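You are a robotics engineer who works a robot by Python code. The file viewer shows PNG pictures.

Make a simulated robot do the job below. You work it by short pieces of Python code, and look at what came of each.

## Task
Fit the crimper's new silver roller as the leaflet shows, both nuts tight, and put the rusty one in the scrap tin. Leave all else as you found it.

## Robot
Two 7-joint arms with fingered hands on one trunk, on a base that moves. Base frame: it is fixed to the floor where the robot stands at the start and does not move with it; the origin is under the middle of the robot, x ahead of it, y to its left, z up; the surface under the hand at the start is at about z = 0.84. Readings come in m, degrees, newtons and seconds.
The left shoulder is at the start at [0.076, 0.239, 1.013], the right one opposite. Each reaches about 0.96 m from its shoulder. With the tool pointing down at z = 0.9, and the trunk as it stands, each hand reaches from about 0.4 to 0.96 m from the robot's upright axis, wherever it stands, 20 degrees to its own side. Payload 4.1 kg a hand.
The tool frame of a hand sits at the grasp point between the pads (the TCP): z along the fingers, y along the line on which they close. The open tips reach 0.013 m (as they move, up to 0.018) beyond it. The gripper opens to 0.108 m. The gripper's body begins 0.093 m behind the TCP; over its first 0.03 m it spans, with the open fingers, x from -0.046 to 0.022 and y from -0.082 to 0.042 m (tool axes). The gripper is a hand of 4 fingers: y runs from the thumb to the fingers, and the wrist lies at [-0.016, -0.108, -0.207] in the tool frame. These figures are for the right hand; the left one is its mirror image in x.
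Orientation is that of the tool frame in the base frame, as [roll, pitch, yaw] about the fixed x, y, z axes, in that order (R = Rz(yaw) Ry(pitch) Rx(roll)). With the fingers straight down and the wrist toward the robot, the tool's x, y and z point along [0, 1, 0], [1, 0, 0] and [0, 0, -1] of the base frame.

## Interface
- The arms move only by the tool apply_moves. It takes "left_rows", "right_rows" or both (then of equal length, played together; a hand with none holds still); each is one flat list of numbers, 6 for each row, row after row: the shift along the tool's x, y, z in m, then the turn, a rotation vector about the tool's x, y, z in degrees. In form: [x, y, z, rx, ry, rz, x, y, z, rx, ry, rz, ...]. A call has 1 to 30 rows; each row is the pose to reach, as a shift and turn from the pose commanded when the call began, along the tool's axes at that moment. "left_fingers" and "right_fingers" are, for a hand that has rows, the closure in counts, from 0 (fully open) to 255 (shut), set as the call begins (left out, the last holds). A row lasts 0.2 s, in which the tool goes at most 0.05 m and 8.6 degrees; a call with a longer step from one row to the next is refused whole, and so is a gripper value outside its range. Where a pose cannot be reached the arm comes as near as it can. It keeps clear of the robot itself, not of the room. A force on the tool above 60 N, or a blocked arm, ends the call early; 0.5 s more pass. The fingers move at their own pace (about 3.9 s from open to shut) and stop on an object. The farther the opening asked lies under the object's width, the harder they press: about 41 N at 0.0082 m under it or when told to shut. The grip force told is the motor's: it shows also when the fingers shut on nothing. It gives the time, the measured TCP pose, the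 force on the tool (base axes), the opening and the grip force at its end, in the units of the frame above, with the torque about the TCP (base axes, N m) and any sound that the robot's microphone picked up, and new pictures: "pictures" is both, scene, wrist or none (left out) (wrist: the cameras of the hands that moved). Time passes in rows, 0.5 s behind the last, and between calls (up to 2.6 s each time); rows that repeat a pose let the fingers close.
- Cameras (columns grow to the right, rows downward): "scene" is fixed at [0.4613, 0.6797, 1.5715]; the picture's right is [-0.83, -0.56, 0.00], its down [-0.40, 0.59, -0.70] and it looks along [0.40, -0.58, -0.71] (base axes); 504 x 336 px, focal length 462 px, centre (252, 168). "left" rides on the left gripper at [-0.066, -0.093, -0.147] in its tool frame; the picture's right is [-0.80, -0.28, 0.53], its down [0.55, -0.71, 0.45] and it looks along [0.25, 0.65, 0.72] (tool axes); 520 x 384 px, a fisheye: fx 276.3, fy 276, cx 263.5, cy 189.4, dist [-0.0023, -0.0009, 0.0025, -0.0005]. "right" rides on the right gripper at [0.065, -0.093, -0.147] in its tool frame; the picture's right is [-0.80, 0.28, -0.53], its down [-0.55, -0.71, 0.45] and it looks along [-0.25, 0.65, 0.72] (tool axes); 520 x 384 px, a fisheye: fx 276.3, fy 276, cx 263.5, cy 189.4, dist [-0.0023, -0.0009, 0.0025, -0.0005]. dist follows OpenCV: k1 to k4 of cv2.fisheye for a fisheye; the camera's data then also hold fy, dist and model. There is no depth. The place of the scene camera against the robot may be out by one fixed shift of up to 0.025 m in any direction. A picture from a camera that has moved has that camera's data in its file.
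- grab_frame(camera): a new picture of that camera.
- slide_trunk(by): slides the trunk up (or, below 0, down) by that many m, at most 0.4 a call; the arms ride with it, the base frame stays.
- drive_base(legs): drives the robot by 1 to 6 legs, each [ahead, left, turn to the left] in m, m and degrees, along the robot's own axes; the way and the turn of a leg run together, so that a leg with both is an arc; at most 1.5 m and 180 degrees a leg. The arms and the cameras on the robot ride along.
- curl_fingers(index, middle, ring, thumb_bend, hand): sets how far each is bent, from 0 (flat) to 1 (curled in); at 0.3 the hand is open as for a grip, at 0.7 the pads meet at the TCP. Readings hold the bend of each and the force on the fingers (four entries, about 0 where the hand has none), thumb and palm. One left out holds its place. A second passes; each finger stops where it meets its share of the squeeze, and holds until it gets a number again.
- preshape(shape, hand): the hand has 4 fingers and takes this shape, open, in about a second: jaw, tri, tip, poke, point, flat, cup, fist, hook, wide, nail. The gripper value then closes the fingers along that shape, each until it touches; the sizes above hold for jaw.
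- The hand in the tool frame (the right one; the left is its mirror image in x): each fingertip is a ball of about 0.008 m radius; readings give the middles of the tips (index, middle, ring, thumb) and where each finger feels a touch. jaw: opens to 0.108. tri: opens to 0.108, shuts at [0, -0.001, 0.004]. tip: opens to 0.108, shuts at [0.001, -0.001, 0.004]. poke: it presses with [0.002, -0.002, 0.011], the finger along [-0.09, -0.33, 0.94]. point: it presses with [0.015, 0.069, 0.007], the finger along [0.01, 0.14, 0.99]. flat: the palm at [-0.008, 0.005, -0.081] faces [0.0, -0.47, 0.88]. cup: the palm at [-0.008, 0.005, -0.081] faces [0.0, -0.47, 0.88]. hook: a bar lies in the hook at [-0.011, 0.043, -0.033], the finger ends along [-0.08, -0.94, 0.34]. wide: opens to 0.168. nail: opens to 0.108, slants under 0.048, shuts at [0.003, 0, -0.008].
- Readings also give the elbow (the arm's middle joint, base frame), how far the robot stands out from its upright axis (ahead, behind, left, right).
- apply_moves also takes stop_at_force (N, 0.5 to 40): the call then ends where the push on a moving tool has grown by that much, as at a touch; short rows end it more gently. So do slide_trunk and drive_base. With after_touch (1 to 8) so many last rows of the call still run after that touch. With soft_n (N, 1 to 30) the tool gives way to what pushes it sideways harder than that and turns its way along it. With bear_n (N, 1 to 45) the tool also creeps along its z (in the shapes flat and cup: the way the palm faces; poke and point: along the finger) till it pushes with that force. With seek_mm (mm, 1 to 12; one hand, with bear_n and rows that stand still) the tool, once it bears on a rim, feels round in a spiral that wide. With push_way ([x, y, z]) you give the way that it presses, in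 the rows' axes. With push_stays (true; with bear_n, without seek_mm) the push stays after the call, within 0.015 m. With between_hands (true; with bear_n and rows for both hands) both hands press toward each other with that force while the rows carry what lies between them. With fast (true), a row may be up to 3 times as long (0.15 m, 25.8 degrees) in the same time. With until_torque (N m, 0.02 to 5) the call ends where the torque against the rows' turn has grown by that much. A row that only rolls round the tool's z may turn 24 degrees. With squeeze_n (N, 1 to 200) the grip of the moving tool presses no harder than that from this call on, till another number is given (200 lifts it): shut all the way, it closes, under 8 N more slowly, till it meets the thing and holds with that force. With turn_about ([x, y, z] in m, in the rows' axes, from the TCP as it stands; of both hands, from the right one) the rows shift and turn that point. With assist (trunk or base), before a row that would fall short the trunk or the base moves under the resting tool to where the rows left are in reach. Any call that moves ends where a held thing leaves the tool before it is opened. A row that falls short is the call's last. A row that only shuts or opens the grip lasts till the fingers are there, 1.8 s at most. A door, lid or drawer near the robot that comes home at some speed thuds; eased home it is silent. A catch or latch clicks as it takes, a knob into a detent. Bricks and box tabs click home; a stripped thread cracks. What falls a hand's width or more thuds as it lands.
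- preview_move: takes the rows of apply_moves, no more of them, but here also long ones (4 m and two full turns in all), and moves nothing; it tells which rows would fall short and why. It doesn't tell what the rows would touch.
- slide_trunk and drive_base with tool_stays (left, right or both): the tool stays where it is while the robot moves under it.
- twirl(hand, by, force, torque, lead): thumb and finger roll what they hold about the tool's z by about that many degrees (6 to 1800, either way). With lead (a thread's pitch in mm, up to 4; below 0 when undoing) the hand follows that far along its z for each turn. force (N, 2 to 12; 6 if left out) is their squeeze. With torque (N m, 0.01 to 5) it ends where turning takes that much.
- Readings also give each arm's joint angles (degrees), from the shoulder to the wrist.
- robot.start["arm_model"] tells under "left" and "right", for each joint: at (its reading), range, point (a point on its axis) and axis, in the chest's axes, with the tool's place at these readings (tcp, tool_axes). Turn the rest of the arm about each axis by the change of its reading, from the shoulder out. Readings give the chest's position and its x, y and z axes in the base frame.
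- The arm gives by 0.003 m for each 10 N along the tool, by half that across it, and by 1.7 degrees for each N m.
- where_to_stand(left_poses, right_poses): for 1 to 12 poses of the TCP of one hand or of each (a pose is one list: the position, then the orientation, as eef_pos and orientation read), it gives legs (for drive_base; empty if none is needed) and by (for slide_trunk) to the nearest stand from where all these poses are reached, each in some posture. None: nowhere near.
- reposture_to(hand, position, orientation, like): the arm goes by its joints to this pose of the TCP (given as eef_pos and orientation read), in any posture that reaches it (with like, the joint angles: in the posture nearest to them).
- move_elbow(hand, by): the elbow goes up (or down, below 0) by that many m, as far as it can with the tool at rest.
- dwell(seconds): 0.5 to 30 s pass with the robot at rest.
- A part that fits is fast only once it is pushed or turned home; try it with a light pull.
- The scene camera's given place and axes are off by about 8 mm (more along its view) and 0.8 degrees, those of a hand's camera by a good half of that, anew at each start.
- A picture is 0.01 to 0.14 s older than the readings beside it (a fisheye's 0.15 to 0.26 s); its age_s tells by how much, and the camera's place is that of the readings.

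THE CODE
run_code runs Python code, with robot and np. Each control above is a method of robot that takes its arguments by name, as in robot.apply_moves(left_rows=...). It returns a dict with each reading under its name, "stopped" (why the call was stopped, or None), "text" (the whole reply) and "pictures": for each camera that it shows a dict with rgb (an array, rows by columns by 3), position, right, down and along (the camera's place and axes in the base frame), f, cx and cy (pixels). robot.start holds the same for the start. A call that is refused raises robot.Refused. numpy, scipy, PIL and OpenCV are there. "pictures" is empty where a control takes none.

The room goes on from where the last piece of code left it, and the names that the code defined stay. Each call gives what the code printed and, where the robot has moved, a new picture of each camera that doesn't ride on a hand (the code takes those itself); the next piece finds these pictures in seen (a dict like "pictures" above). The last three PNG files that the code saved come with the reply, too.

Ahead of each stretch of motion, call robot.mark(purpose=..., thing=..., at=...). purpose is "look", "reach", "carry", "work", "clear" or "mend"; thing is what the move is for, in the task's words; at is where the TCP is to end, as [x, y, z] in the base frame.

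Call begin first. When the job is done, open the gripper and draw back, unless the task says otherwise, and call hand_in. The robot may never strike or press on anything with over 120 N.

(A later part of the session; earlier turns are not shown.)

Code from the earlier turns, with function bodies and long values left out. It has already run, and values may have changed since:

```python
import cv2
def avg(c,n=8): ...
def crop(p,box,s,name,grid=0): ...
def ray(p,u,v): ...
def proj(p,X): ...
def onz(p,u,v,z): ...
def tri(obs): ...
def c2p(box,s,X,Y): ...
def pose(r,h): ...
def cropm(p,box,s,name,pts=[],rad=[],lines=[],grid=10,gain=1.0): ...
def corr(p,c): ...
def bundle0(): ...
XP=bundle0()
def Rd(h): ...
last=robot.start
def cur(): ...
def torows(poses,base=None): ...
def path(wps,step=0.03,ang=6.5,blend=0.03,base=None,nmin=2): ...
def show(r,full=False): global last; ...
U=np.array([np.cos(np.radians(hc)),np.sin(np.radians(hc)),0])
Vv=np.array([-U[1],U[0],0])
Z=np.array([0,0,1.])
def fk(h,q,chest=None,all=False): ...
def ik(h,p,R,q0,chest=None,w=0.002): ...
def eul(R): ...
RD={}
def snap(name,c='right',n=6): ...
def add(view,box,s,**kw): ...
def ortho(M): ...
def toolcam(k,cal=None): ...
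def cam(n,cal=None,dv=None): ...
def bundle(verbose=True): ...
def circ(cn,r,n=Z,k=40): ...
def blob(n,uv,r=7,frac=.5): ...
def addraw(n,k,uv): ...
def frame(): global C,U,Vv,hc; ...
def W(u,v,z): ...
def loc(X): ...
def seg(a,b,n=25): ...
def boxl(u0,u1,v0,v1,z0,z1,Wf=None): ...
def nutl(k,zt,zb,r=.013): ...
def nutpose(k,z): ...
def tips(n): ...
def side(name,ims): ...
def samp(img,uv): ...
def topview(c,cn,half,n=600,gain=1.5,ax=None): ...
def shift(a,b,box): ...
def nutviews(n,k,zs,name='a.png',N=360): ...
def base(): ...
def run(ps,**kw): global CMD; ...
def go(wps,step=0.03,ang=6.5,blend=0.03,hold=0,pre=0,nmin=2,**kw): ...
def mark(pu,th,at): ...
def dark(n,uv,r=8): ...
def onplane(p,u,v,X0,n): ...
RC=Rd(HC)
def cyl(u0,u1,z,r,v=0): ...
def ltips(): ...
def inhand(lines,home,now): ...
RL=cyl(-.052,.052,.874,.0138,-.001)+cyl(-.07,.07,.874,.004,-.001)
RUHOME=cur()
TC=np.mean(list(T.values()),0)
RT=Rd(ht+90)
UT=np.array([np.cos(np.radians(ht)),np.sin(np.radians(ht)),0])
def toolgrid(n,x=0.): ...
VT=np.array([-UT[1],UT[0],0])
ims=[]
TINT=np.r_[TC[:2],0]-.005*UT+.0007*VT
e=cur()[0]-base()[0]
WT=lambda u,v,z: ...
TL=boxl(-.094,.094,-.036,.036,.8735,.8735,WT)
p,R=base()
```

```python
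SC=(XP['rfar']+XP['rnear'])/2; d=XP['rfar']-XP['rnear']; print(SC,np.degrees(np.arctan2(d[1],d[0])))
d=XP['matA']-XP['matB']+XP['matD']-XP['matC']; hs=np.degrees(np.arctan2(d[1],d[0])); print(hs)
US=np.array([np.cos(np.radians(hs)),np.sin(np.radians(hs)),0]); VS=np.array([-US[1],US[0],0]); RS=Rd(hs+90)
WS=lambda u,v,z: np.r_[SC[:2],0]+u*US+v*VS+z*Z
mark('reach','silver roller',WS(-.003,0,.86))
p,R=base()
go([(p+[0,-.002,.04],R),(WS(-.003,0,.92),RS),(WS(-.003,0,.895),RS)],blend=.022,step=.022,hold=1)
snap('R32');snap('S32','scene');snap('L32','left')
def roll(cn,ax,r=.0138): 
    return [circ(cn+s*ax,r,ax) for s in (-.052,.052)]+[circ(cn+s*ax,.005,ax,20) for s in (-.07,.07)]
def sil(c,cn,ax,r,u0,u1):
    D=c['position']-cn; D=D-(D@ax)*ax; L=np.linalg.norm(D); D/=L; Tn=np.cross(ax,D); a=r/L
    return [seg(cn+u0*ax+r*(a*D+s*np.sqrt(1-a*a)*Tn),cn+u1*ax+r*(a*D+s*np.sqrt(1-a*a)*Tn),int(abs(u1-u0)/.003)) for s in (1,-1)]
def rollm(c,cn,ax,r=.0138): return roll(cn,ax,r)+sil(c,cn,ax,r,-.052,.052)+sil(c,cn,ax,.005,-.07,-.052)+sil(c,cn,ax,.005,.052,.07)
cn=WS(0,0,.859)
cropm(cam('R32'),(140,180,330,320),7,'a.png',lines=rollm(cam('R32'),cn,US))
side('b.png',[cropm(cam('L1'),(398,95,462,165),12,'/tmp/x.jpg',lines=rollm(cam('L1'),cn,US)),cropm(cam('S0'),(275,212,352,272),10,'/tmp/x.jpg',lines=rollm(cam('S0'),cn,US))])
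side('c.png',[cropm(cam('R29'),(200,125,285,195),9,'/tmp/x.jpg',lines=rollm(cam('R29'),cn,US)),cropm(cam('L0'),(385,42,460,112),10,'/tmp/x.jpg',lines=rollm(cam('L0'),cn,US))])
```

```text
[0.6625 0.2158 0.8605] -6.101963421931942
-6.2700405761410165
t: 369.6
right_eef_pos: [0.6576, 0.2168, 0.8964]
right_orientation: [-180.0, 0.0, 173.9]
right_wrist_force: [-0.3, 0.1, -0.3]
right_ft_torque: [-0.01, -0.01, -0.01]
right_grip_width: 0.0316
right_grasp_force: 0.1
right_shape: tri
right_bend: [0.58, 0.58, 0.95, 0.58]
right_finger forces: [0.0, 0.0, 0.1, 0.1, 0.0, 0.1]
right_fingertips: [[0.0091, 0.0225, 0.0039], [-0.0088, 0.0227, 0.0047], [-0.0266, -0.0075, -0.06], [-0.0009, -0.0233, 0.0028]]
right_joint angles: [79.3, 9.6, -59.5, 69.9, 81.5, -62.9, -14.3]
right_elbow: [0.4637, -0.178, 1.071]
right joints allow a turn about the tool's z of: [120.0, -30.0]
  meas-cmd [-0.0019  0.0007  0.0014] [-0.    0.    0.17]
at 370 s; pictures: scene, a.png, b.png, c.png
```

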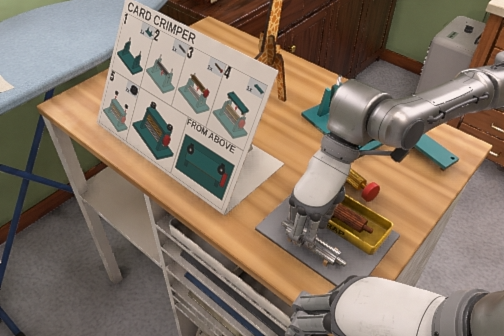

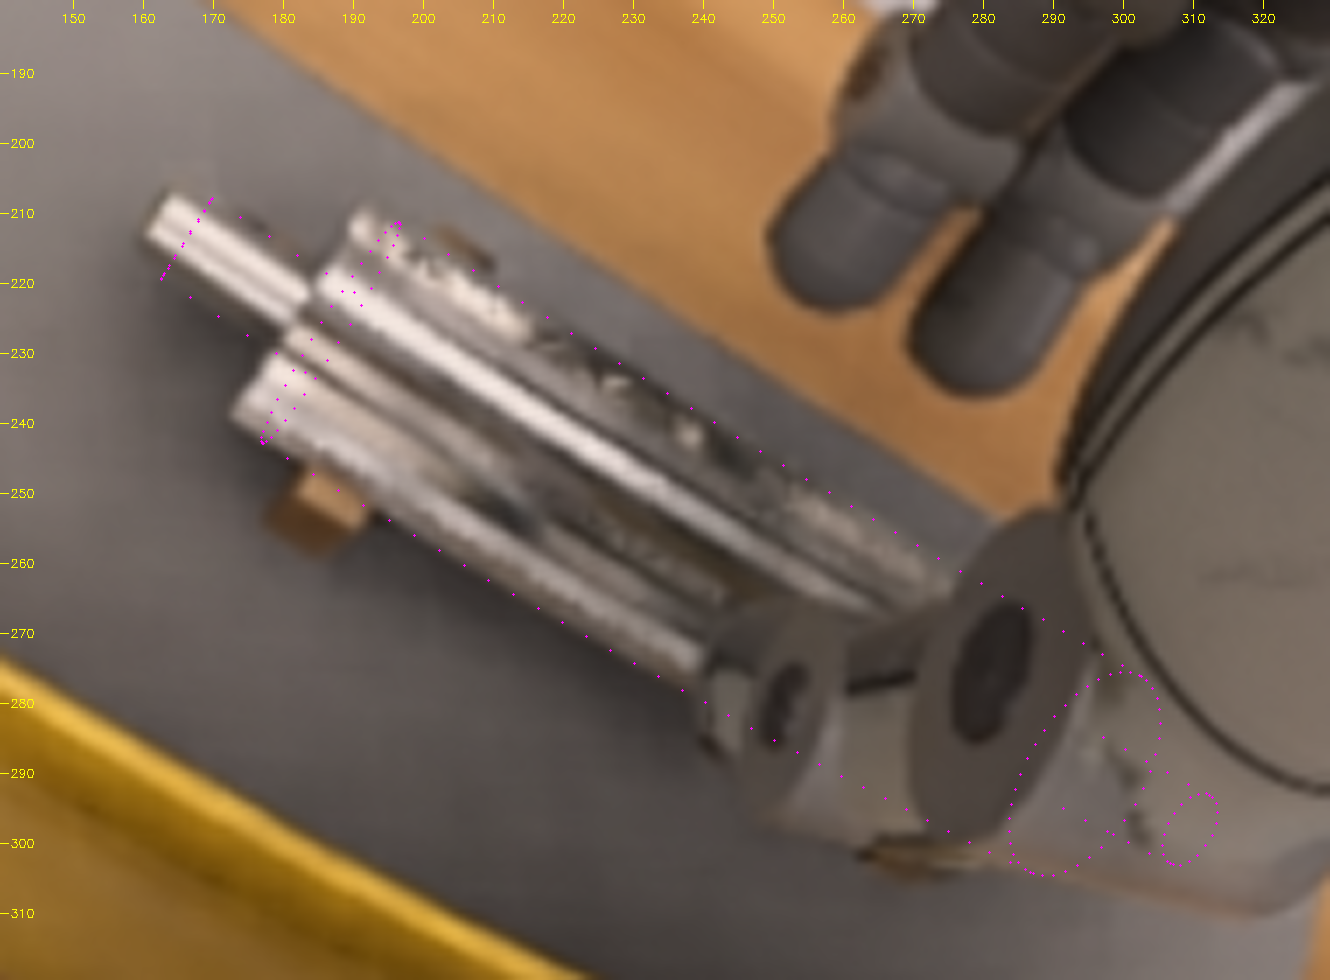

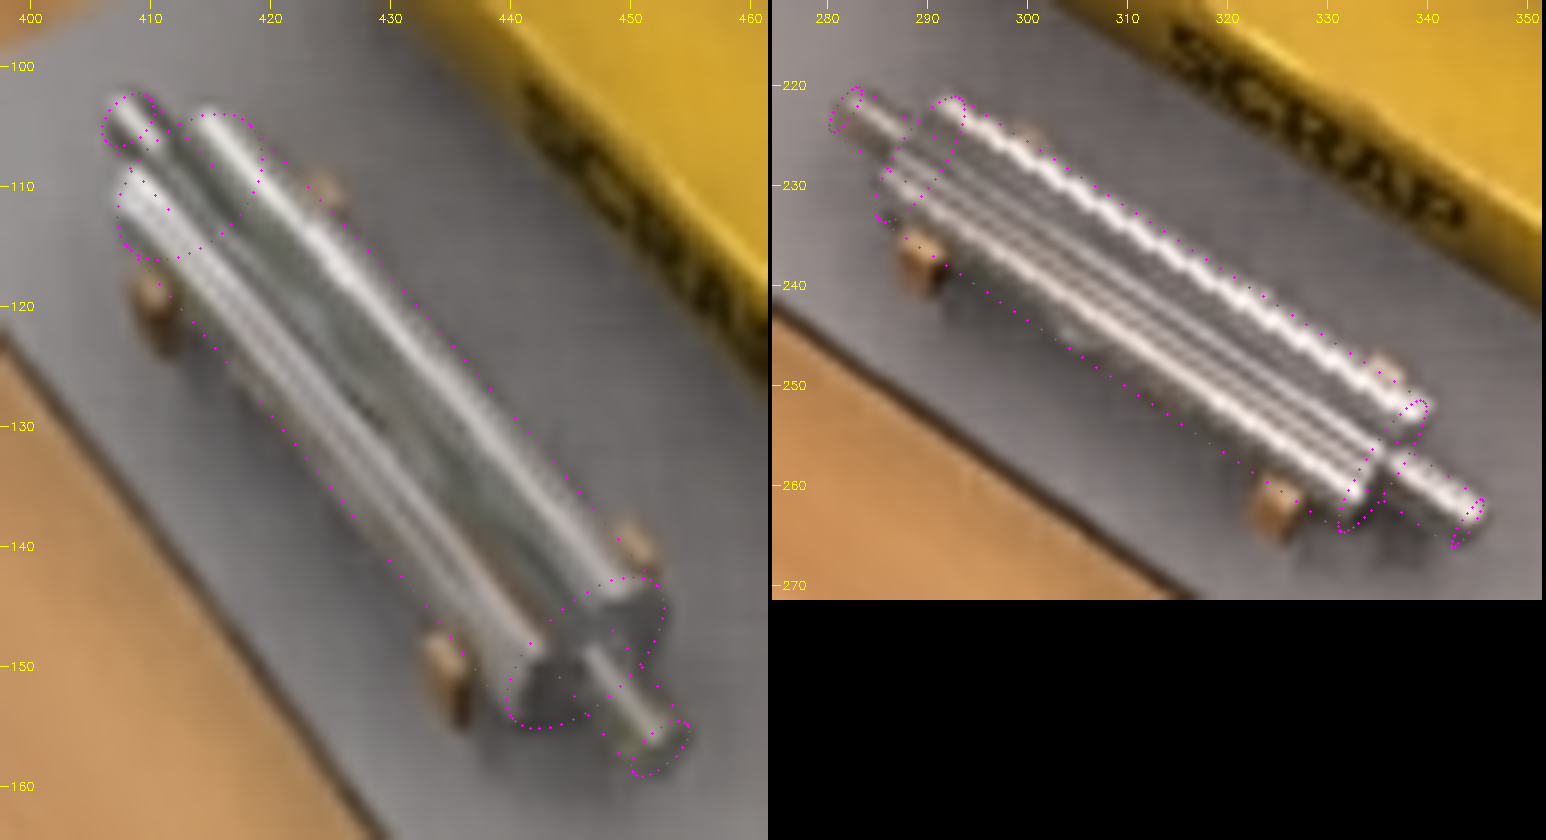

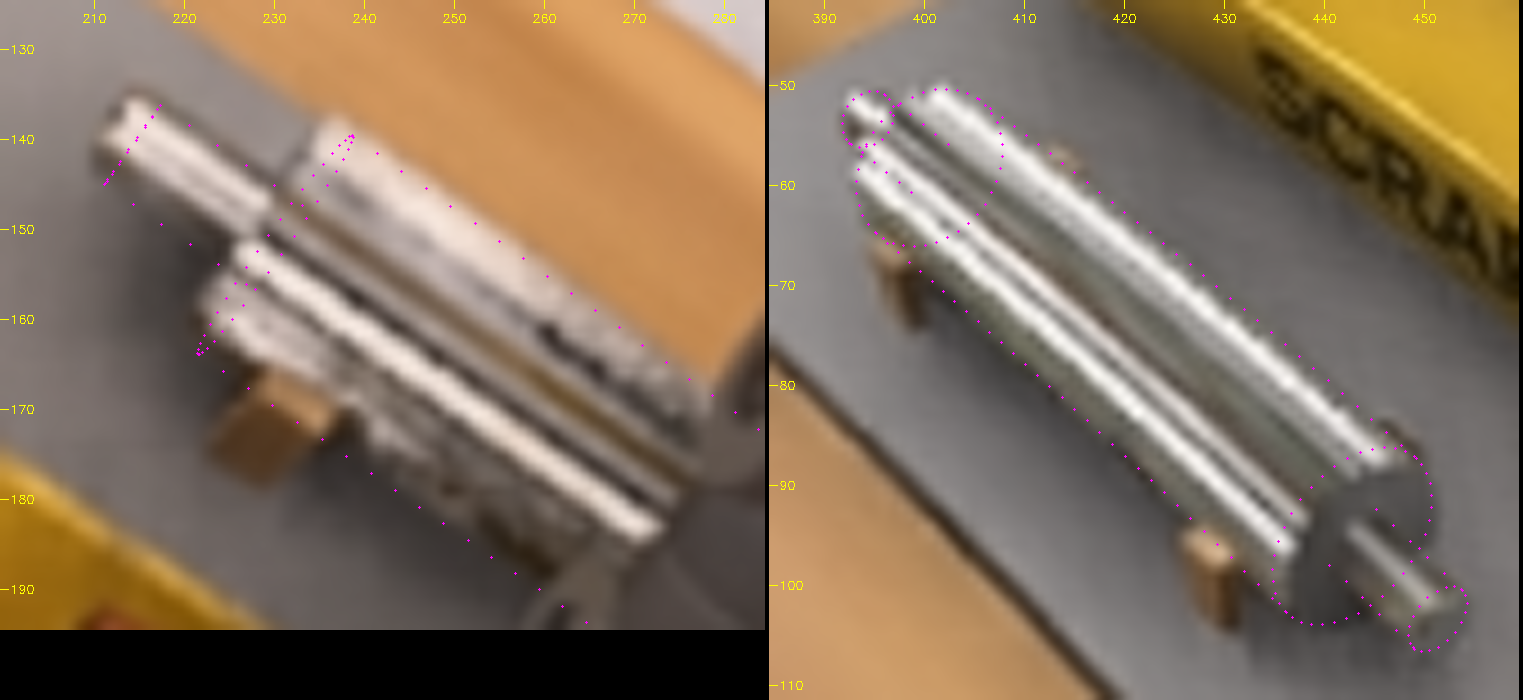

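```python
sg=WS(-.004,.0005,.8612)
p,R=base(); e=cur()[0]-p
go([(sg-e*[.7,.7,.7],RS)],step=.012,right_fingers=167,stop_at_force=4)
locS=lambda X: np.array([(X-WS(0,0,0))@US,(X-WS(0,0,0))@VS,X[2]])
print(locS(cur()[0]))
snap('R33')
if not last['stopped'] and np.abs(cur()[0]-sg).max()<.0025:
    CMD=None
    run([(sg,RS)]*6,right_fingers=255,squeeze_n=18)
    snap('R34'); SIHOME=cur(); print(locS(cur()[0]))
    side('a.png',[cropm(cam(n),(165,170,355,320),4,'/tmp/x.jpg',lines=inhand(RL,RUHOME,pose(RD[n],'right')),gain=1.2) for n in ['R28','R34']])
```

```text
t: 371.5
right_eef_pos: [0.659, 0.2158, 0.8614]
right_orientation: [-180.0, 0.0, 173.9]
right_wrist_force: [0.3, 0.4, 2.3]
right_ft_torque: [0.02, 0.0, -0.03]
right_grip_width: 0.036
right_grasp_force: 0.1
right_shape: tri
right_bend: [0.56, 0.56, 0.95, 0.57]
right_finger forces: [1.1, 0.0, 0.0, 0.0, 0.1, 0.0]
right_fingertips: [[0.0088, 0.026, 0.0046], [-0.0086, 0.0259, 0.0038], [-0.0266, -0.0075, -0.06], [-0.0017, -0.0274, 0.0028]]
right_touch: [[0.0131, 0.0271, 0.0129], -, -, -]
right_joint angles: [77.2, 8.8, -61.7, 68.5, 80.9, -60.0, -15.8]
right_elbow: [0.4583, -0.1735, 1.0575]
right joints allow a turn about the tool's z of: [120.0, -30.0]
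  meas-cmd [-0.0009 -0.0005  0.0012] [-0.    0.    0.17]
[-0.0035 -0.0004  0.8614]
t: 373.9
right_eef_pos: [0.6586, 0.2177, 0.8608]
right_orientation: [-179.8, -0.1, 173.6]
right_wrist_force: [0.3, -0.2, 0.2]
right_mean force: [-0.3, -0.08, 0.41]
right_ft_torque: [-0.04, 0.03, 0.03]
right_grip_width: 0.023
right_grasp_force: 17.7
right_shape: tri
right_bend: [0.63, 0.63, 1.0, 0.61]
right_finger forces: [8.0, 7.0, 0.1, 0.0, 15.7, 0.0]
right_fingertips: [[0.0093, 0.0177, 0.0047], [-0.0083, 0.0177, 0.0044], [-0.0276, -0.0049, -0.0717], [-0.0013, -0.019, 0.0033]]
right_touch: [[0.0088, 0.0126, 0.0024], [-0.0091, 0.0125, 0.0013], -, [-0.0009, -0.0137, 0.0021]]
right_joint angles: [77.1, 8.8, -61.9, 68.9, 80.3, -59.9, -14.7]
right_elbow: [0.4583, -0.1735, 1.0575]
right joints allow a turn about the tool's z of: [120.0, -30.0]
  meas-cmd [ 0.      0.001  -0.0004] [-0.19  0.12 -0.13]
[-0.0041  0.0015  0.8608]
at 374 s; pictures: scene, a.png
```

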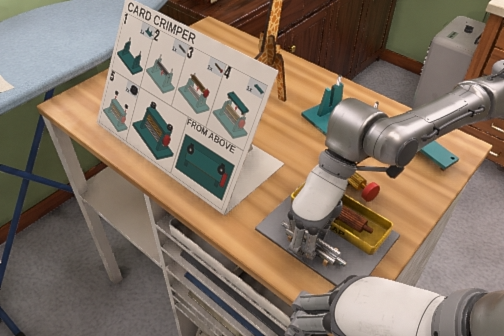

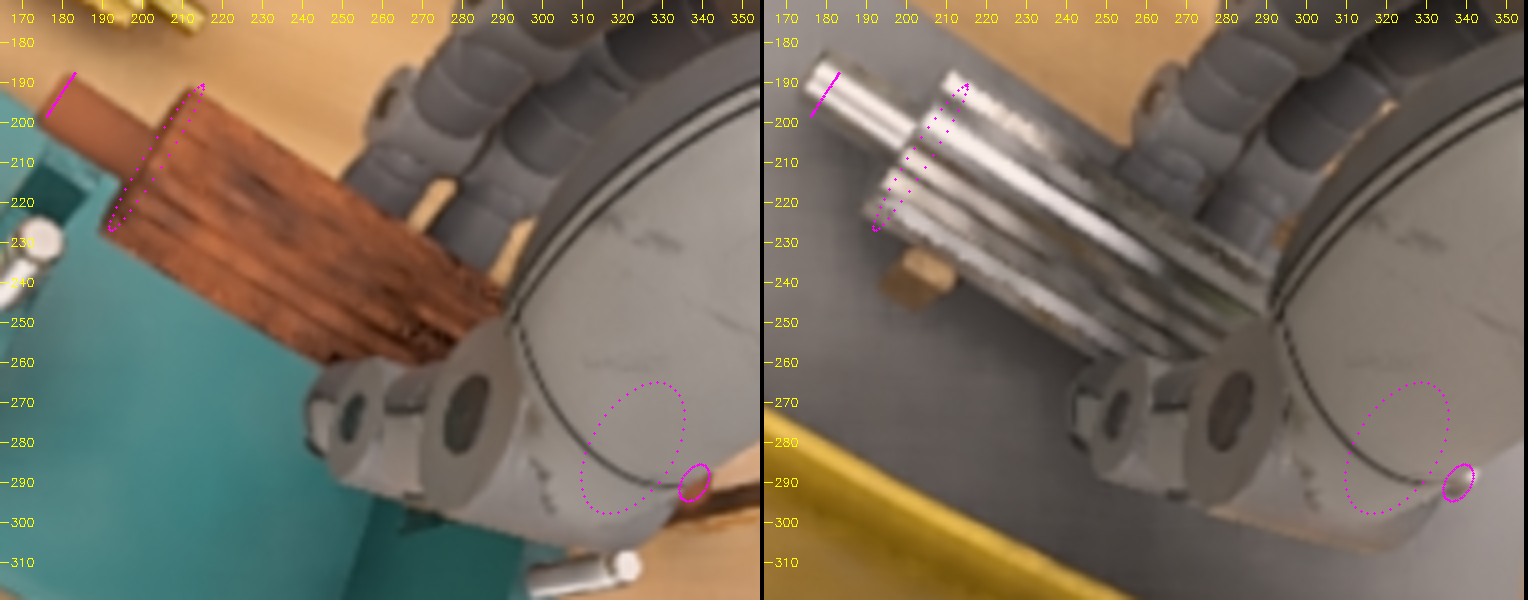

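```python
mark('carry','silver roller',W(-.0035,-.0003,.876))
p,R=base()
go([(p+[0,0,.03],R),(p+[0,0,.10],R),(W(-.0035,.035,.968),RC),(W(-.0035,-.0003,.966),RC),(W(-.0035,-.0003,.948),RC)],blend=.035,step=.024,hold=2)
snap('R35');snap('S35','scene');snap('L35','left'); print(loc(cur()[0]))
side('a.png',[cropm(cam(n),(150,170,355,330),4,'/tmp/x.jpg',lines=inhand(RL,RUHOME,pose(RD[n],'right')),gain=1.2) for n in ['R28','R35']])
side('b.png',[cropm(cam(n),(315,60,390,140),10,'/tmp/x.jpg',lines=inhand(RL,RUHOME,pose(RD[n],'right')),gain=1.2) for n in ['S28','S35']])
```

```text
t: 379.2
right_eef_pos: [0.7628, -0.1284, 0.9485]
right_orientation: [-179.9, -0.1, 158.6]
right_wrist_force: [0.7, 0.3, -3.2]
right_mean force: [-0.15, 0.11, -2.64]
right_ft_torque: [0.02, -0.02, 0.01]
right_grip_width: 0.022
right_grasp_force: 18.4
right_shape: tri
right_bend: [0.63, 0.63, 1.0, 0.61]
right_finger forces: [8.1, 6.9, 0.1, 0.1, 15.6, 0.0]
right_fingertips: [[0.0099, 0.0165, 0.0036], [-0.0083, 0.0177, 0.0044], [-0.0276, -0.0049, -0.0717], [-0.0013, -0.019, 0.0033]]
right_touch: [[0.0095, 0.0123, 0.0025], [-0.0092, 0.0124, 0.0017], -, [-0.0003, -0.0138, 0.0025]]
right_joint angles: [71.8, 42.2, -49.3, 76.8, 92.7, -70.7, -24.8]
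right_elbow: [0.4348, -0.3964, 1.1023]
right joints allow a turn about the tool's z of: [180.0, -40.0]
  meas-cmd [-0.0008 -0.0027  0.0005] [-0.06  0.13 -0.04]
[-0.0033 -0.0031  0.9485]
at 379 s; pictures: scene, a.png, b.png
```

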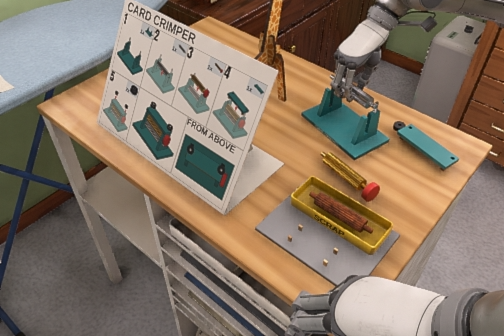

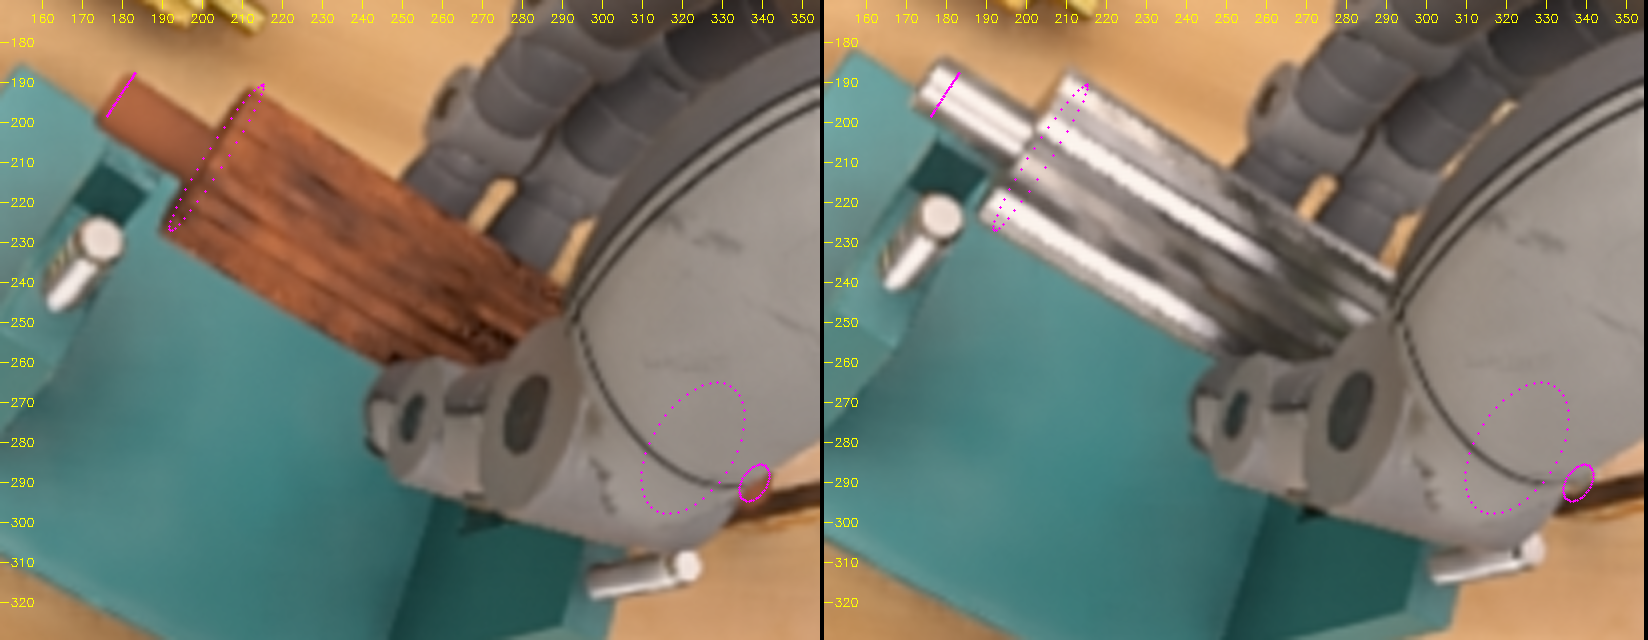

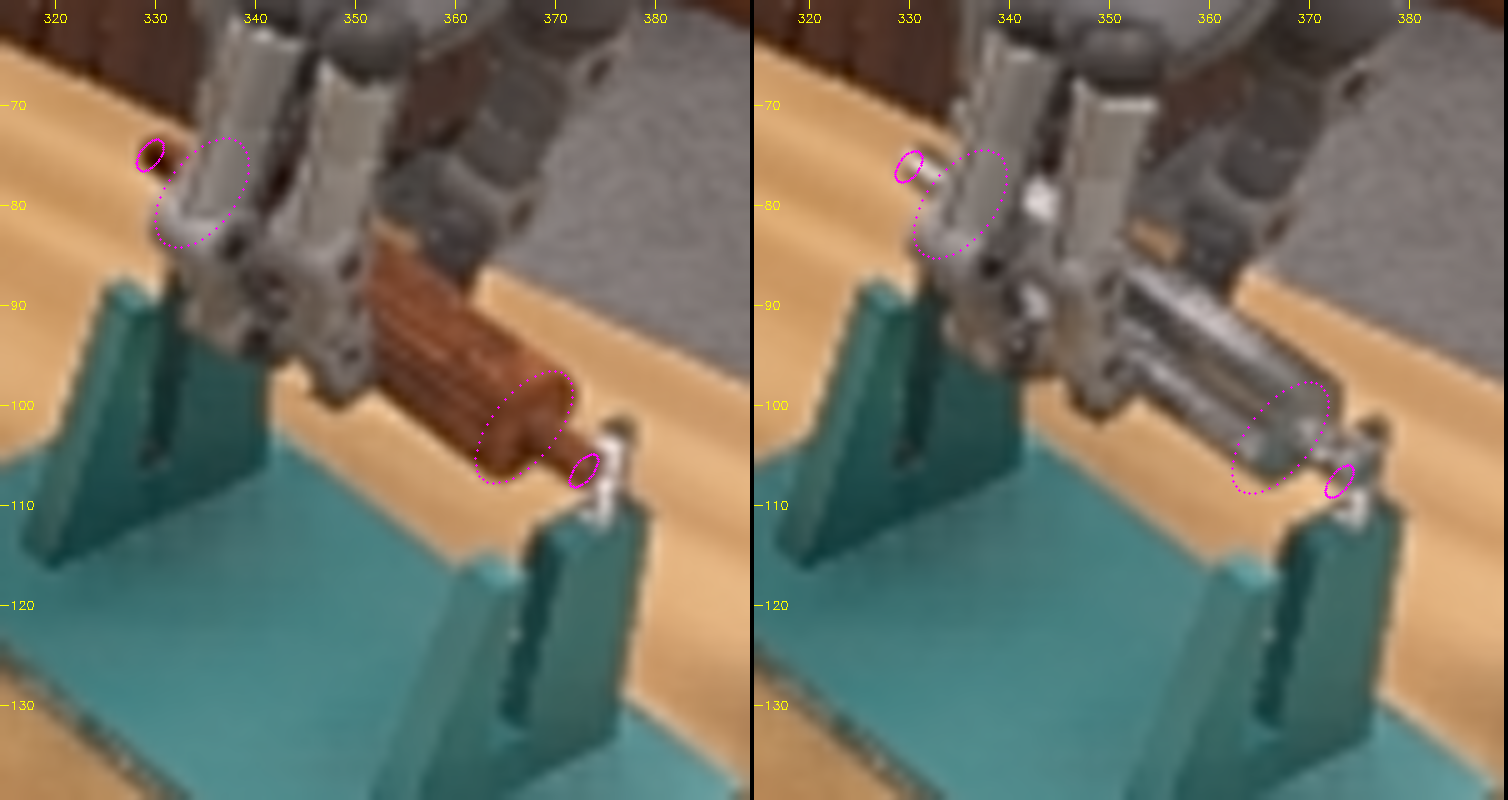

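```python
def tv(n,u,v,z,half=.025,N=500,gain=1.3,Wf=None):
    im=topview(cam(n),W(u,v,z),half,N,gain).copy(); s=N/2/half
    for a in np.arange(np.ceil((u-half)*200)/200,u+half,.005):
        X=int(N/2+(a-u)*s); cv2.line(im,(X,0),(X,10),(255,255,0),1); cv2.putText(im,str(int(round(a*1000))),(X-12,24),0,.4,(255,255,0),1)
        for b in np.arange(np.ceil((v-half)*200)/200,v+half,.005): cv2.circle(im,(X,int(N/2-(b-v)*s)),1,(255,255,0),-1)
    for b in np.arange(np.ceil((v-half)*200)/200,v+half,.005):
        Y=int(N/2-(b-v)*s); cv2.putText(im,str(int(round(b*1000))),(2,Y+4),0,.4,(255,255,0),1)
    cv2.putText(im,f'{n} z={z:.4f}',(N-170,N-8),0,.5,(255,255,255),1)
    return im
side('a.png',[tv('R28',-.06,0,.950),tv('R35',-.06,0,.9462),tv('R27',-.06,0,.8735)])
side('b.png',[tv('R28',-.06,-.01,.924),tv('R35',-.06,-.01,.924),tv('R25',-.06,-.01,.924)])
side('c.png',[tv('R28',.06,-.01,.924),tv('R28',.06,-.0,.950),tv('R35',.06,0,.9462)])
```

```text
at 379 s; pictures: a.png, b.png, c.png
```

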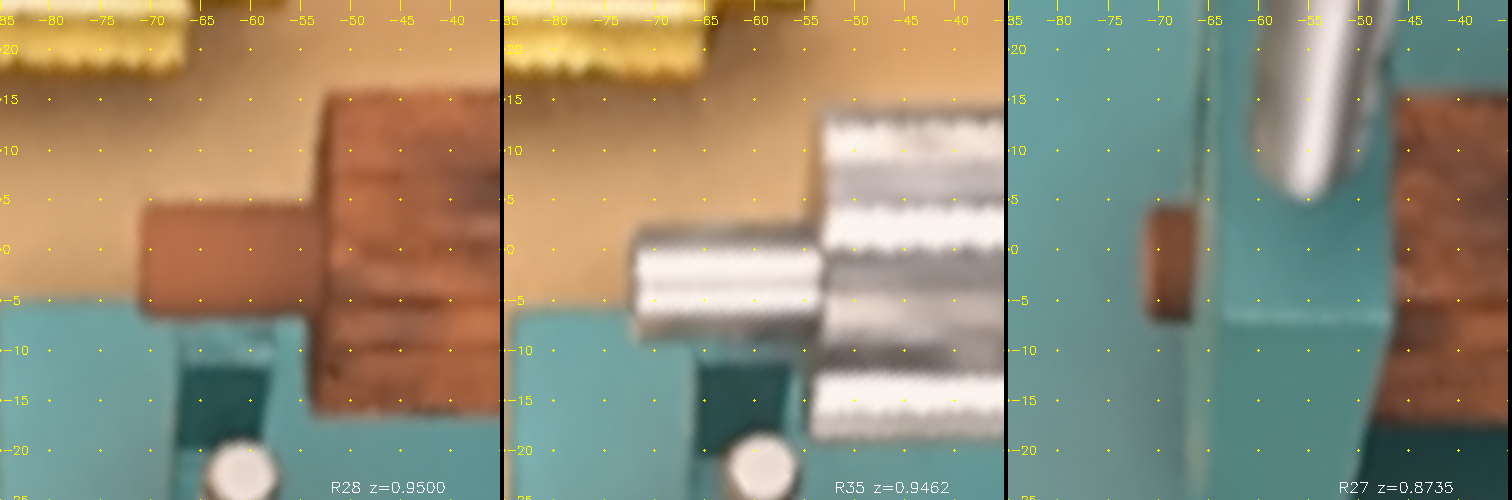

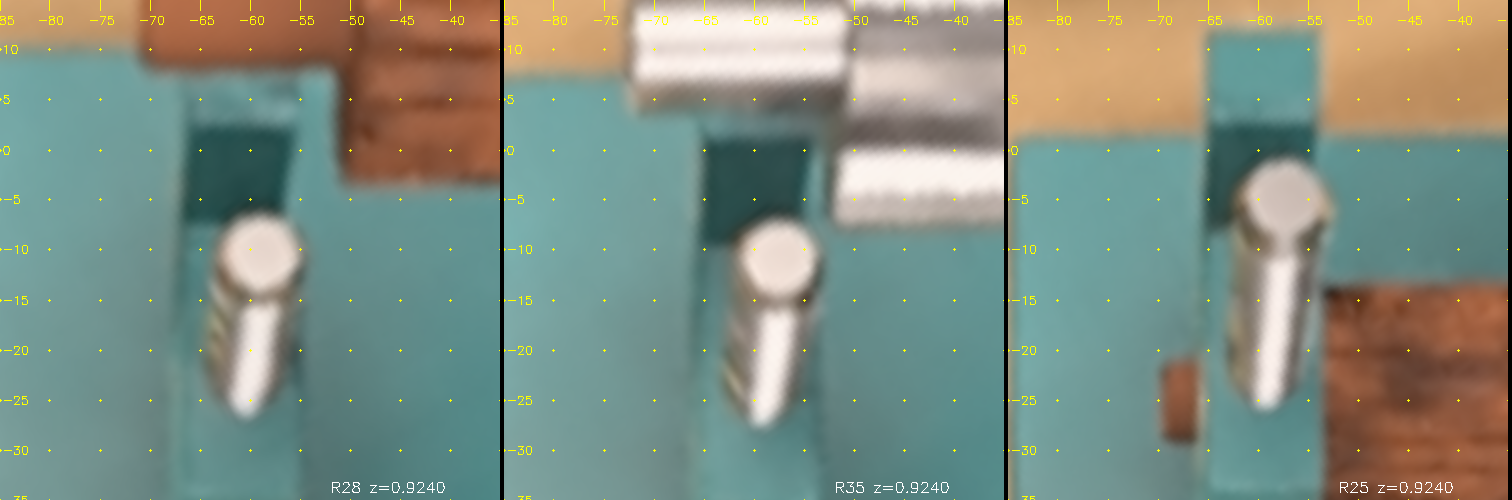

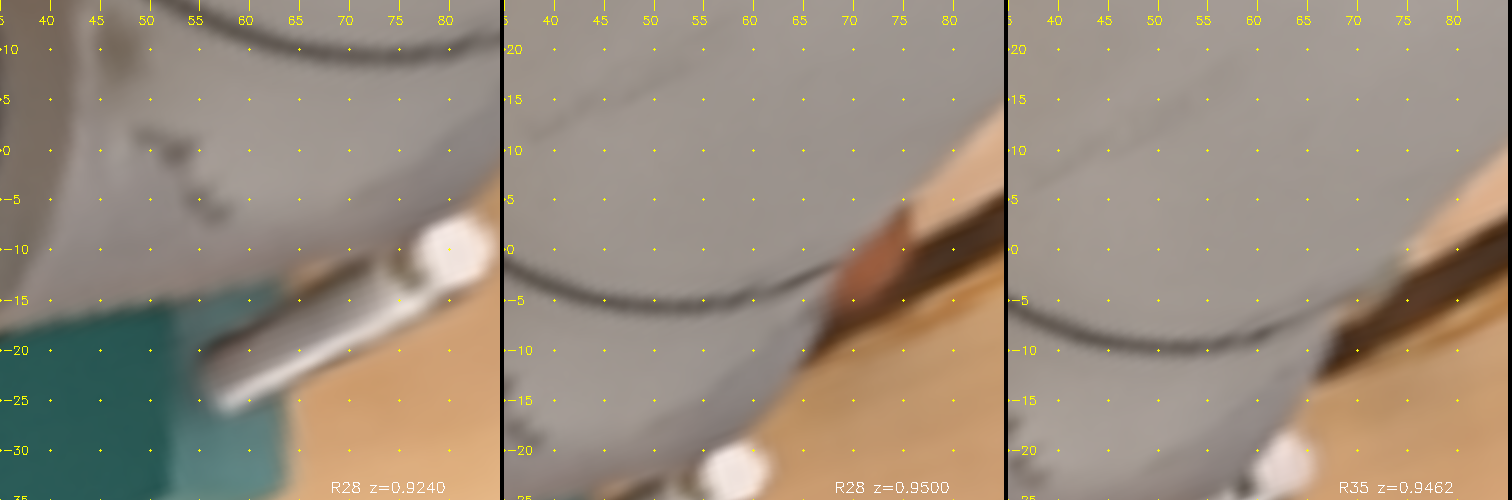

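```python
p,R=base()
t=p+.0018*U+.0022*Vv+[0,0,-.007]
run([((p+t)/2+.0006*U+.0007*Vv,R),(t,R),(t,R)])
snap('R36');snap('S36','scene');print(loc(cur()[0]))
z=cur()[0][2]
side('a.png',[tv('R36',-.06,0,z-.001),tv('R36',-.06,-.01,.924),tv('R36',-.06,-.01,.948)])
cropm(cam('S36'),(315,60,390,140),10,'b.png',lines=inhand(RL,RUHOME,cur()),gain=1.2);
```

```text
t: 380.3
right_eef_pos: [0.7659, -0.1255, 0.9423]
right_orientation: [-179.9, -0.1, 158.6]
right_wrist_force: [0.0, 0.7, -2.8]
right_ft_torque: [0.0, -0.02, 0.05]
right_grip_width: 0.022
right_grasp_force: 18.1
right_shape: tri
right_bend: [0.63, 0.63, 1.0, 0.61]
right_finger forces: [8.2, 7.0, 0.1, 0.0, 15.7, 0.0]
right_fingertips: [[0.0099, 0.0165, 0.0036], [-0.0083, 0.0177, 0.0044], [-0.0276, -0.0049, -0.0717], [-0.0013, -0.019, 0.0033]]
right_touch: [[0.0104, 0.0126, 0.002], [-0.0094, 0.0129, 0.0029], -, [-0.0011, -0.0144, 0.0014]]
right_joint angles: [71.7, 41.4, -49.4, 75.7, 92.4, -70.4, -25.5]
right_elbow: [0.4378, -0.3925, 1.0943]
right joints allow a turn about the tool's z of: [170.0, -40.0]
  meas-cmd [-0.0002 -0.0012  0.0013] [-0.06  0.13 -0.04]
[-0.0014  0.0007  0.9423]
at 380 s; pictures: scene, a.png, b.png
```

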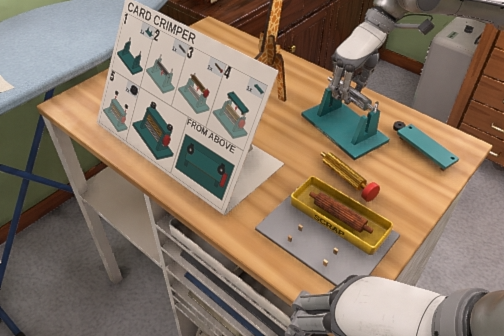

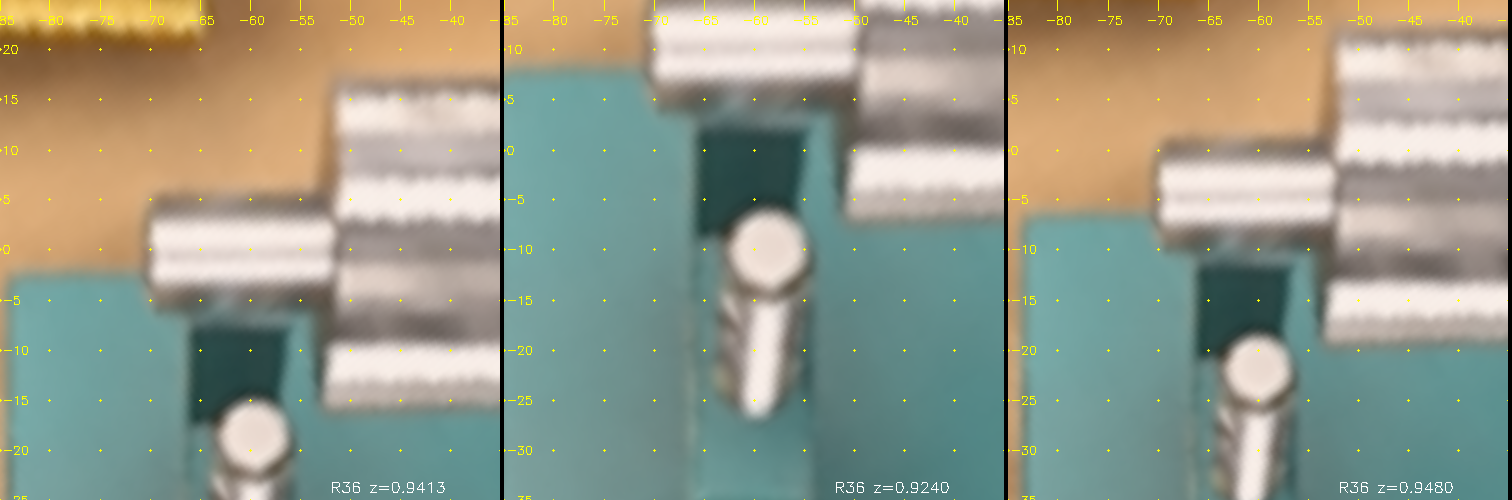

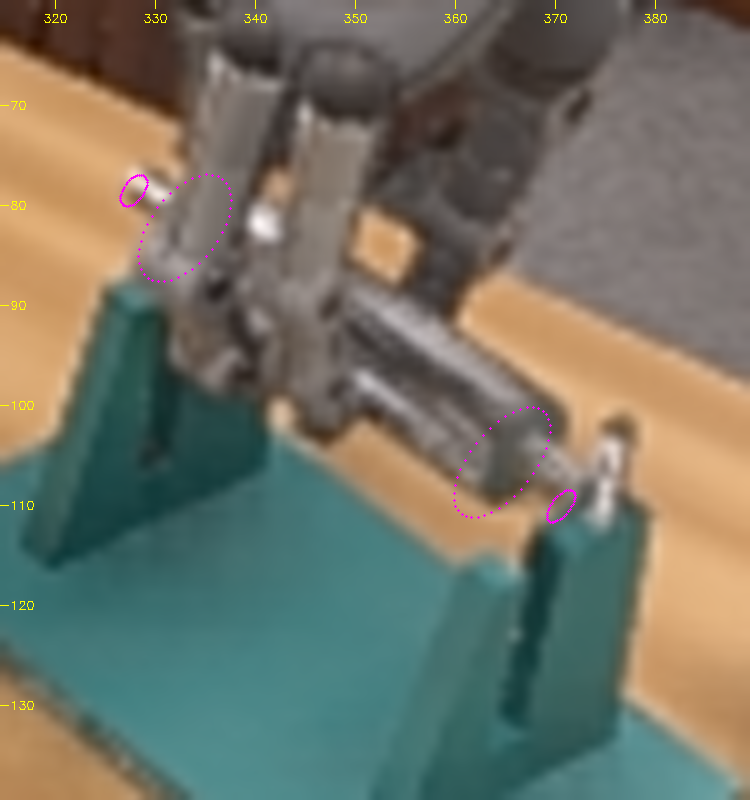

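```python
p,R=base()
t=p-.0005*U-.0007*Vv
zs=[.937,.933,.929,.925,.921,.916,.911,.906,.901,.896,.891,.886,.882,.879,.876,.874,.872,.870]
run([(np.r_[t[:2],z],R) for z in zs],stop_at_force=6)
snap('R37');snap('S37','scene');snap('L37','left');print(loc(cur()[0]))
side('a.png',[cropm(cam(n),(150,135,330,300),4,'/tmp/x.jpg',lines=RL,gain=1.2) for n in ['R27','R37']])
side('b.png',[cropm(cam('S37'),(315,75,390,150),10,'/tmp/x.jpg',lines=RL,gain=1.3),cropm(cam('L37'),(460,0,520,60),12,'/tmp/x.jpg',lines=RL,gain=1.3)])
```

```text
t: 384.4
right_eef_pos: [0.7652, -0.1244, 0.878]
right_orientation: [-179.9, -0.1, 158.5]
right_wrist_force: [0.8, 1.3, -2.3]
right_ft_torque: [-0.01, 0.01, -0.01]
right_grip_width: 0.022
right_grasp_force: 17.8
right_shape: tri
right_bend: [0.63, 0.63, 1.0, 0.61]
right_finger forces: [8.7, 7.2, 0.0, 0.1, 15.5, 0.1]
right_fingertips: [[0.0099, 0.0165, 0.0036], [-0.0083, 0.0177, 0.0044], [-0.0276, -0.0049, -0.0717], [-0.0013, -0.019, 0.0033]]
right_touch: [[0.0112, 0.0123, 0.0014], [-0.0091, 0.0135, 0.0023], -, [-0.0008, -0.0149, 0.0018]]
right_joint angles: [66.6, 39.5, -50.4, 75.1, 89.3, -66.3, -27.8]
right_elbow: [0.4318, -0.3897, 1.0596]
right joints allow a turn about the tool's z of: [170.0, -40.0]
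stopped in row 18 (right hand): the force on the tool changed by as much as was asked; the commanded pose now lies on the row's line, as far along as the tool got
[-0.0025  0.0015  0.878 ]
at 384 s; pictures: scene, a.png, b.png
```

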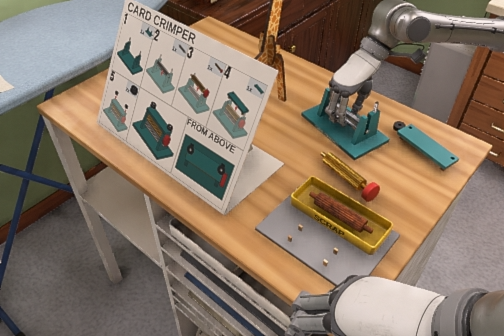

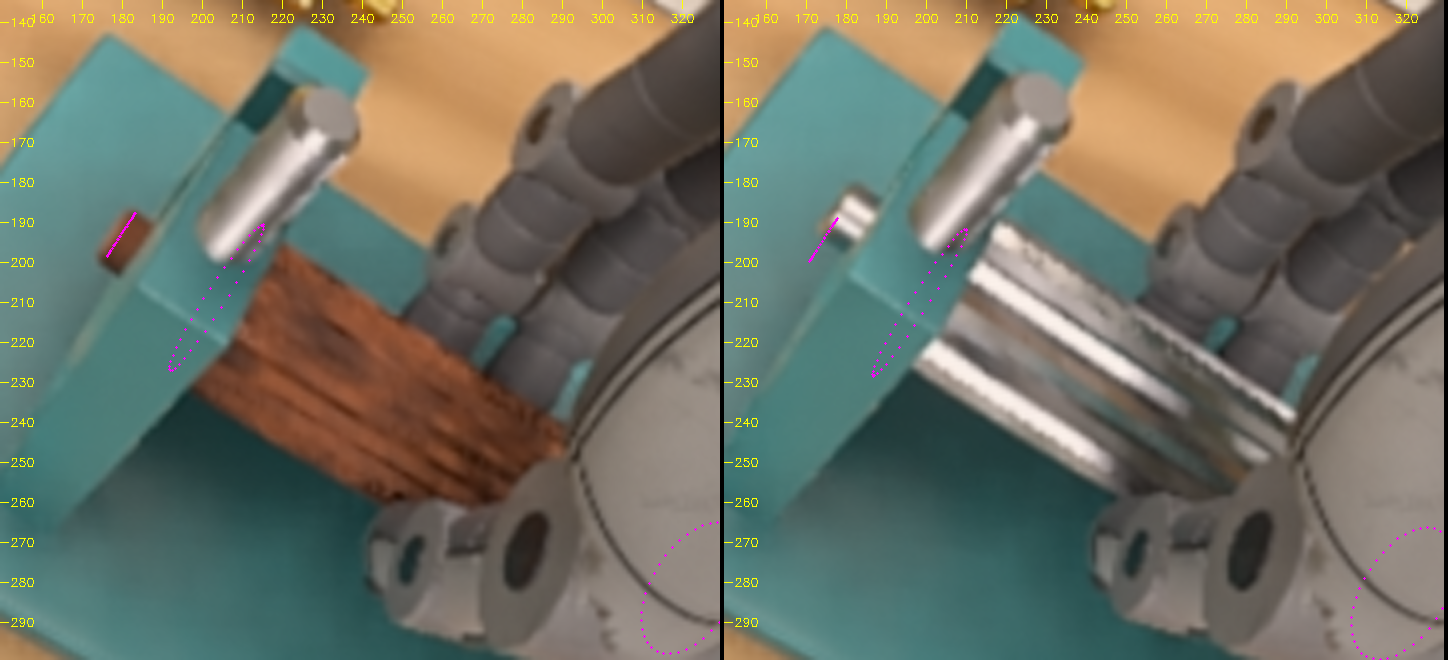

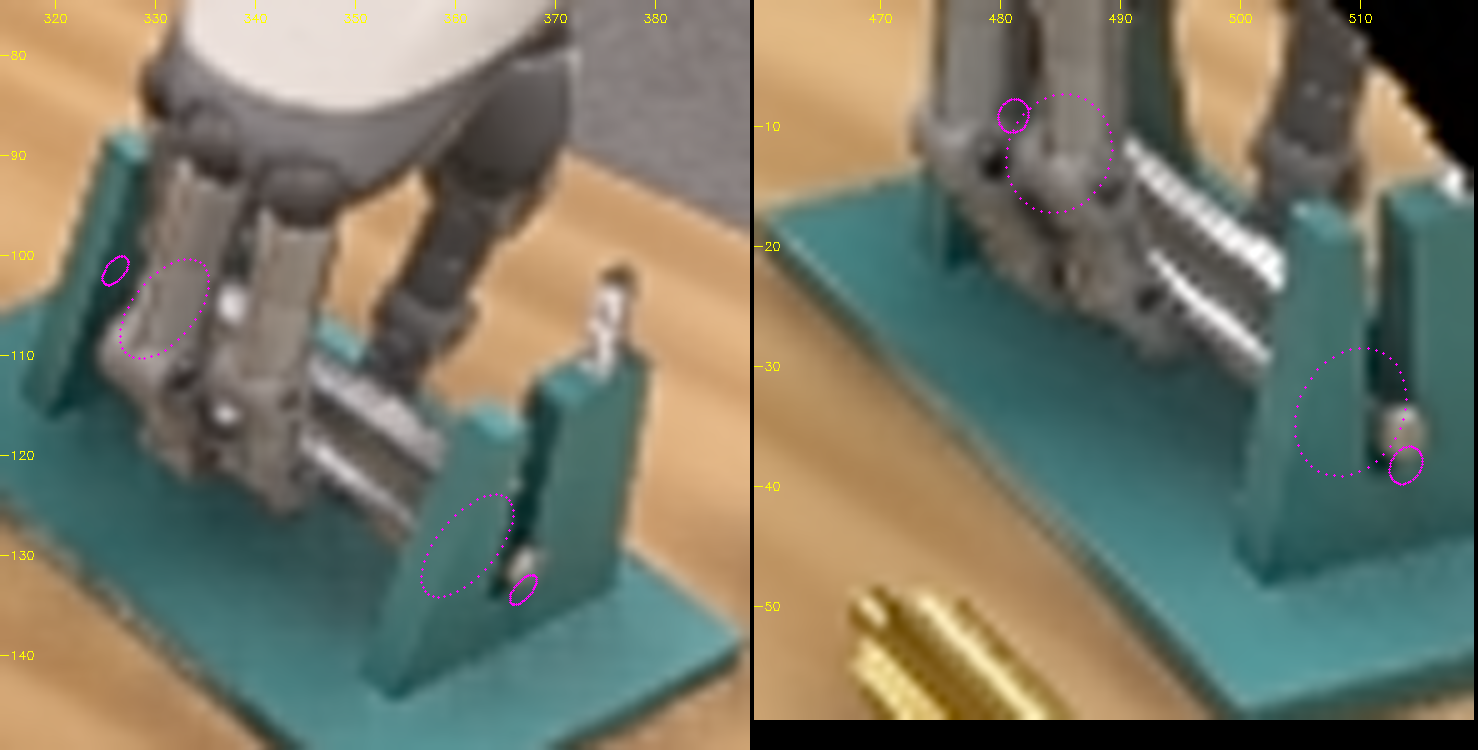

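```python
p,R=cur()
t=p+[0,0,-.0045]-.001*Vv
run([((p+t)/2,R),(t,R),(t,R)])
mark('clear','silver roller',t+[0,0,.09])
run([(t,R)],right_fingers=150)
snap('R38');snap('L38','left');print(loc(cur()[0]))
side('a.png',[cropm(cam(n),(150,135,330,300),4,'/tmp/x.jpg',lines=RL,gain=1.2) for n in ['R26','R38']])
side('b.png',[cropm(cam(n),(460,0,520,60),12,'/tmp/x.jpg',lines=RL,gain=1.3) for n in ['L26','L38']])
```

```text
t: 385.5
right_eef_pos: [0.7649, -0.1265, 0.8741]
right_orientation: [-179.9, -0.1, 158.5]
right_wrist_force: [-0.5, 2.2, 0.6]
right_ft_torque: [-0.02, -0.02, -0.02]
right_grip_width: 0.0217
right_grasp_force: 17.8
right_shape: tri
right_bend: [0.63, 0.63, 1.0, 0.61]
right_finger forces: [8.8, 7.9, 0.0, 0.0, 15.0, 0.0]
right_fingertips: [[0.009, 0.0186, 0.004], [-0.0083, 0.0177, 0.0044], [-0.0276, -0.0049, -0.0717], [-0.0013, -0.019, 0.0033]]
right_touch: [[0.0114, 0.0138, 0.0031], [-0.0091, 0.0129, 0.002], -, [-0.0008, -0.0131, 0.0005]]
right_joint angles: [66.3, 39.4, -50.4, 74.9, 89.2, -66.1, -28.1]
right_elbow: [0.4292, -0.3888, 1.0556]
right joints allow a turn about the tool's z of: [170.0, -40.0]
  meas-cmd [ 0.0001 -0.0012  0.0006] [0. 0. 0.]
t: 387.0
right_eef_pos: [0.7645, -0.1257, 0.8728]
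right_orientation: [-179.9, -0.1, 158.6]
right_wrist_force: [-0.5, 1.0, 0.6]
right_mean force: [0.08, 0.75, 0.13]
right_ft_torque: [0.04, 0.0, -0.01]
right_grip_width: 0.0442
right_grasp_force: 0.1
right_shape: tri
right_bend: [0.53, 0.53, 0.95, 0.53]
right_finger forces: [0.0, 0.0, 0.0, 0.1, 0.1, 0.0]
right_fingertips: [[0.0109, 0.0299, 0.0054], [-0.0091, 0.0293, 0.0039], [-0.0279, -0.0079, -0.0604], [-0.0016, -0.0302, 0.0034]]
right_joint angles: [66.2, 39.4, -50.4, 74.7, 89.3, -66.1, -28.4]
right_elbow: [0.4283, -0.389, 1.0548]
right joints allow a turn about the tool's z of: [170.0, -40.0]
  meas-cmd [-0.0003 -0.0004 -0.0007] [-0.   0.   0.1]
[-0.0027 -0.      0.8728]
at 387 s; pictures: scene, a.png, b.png
```

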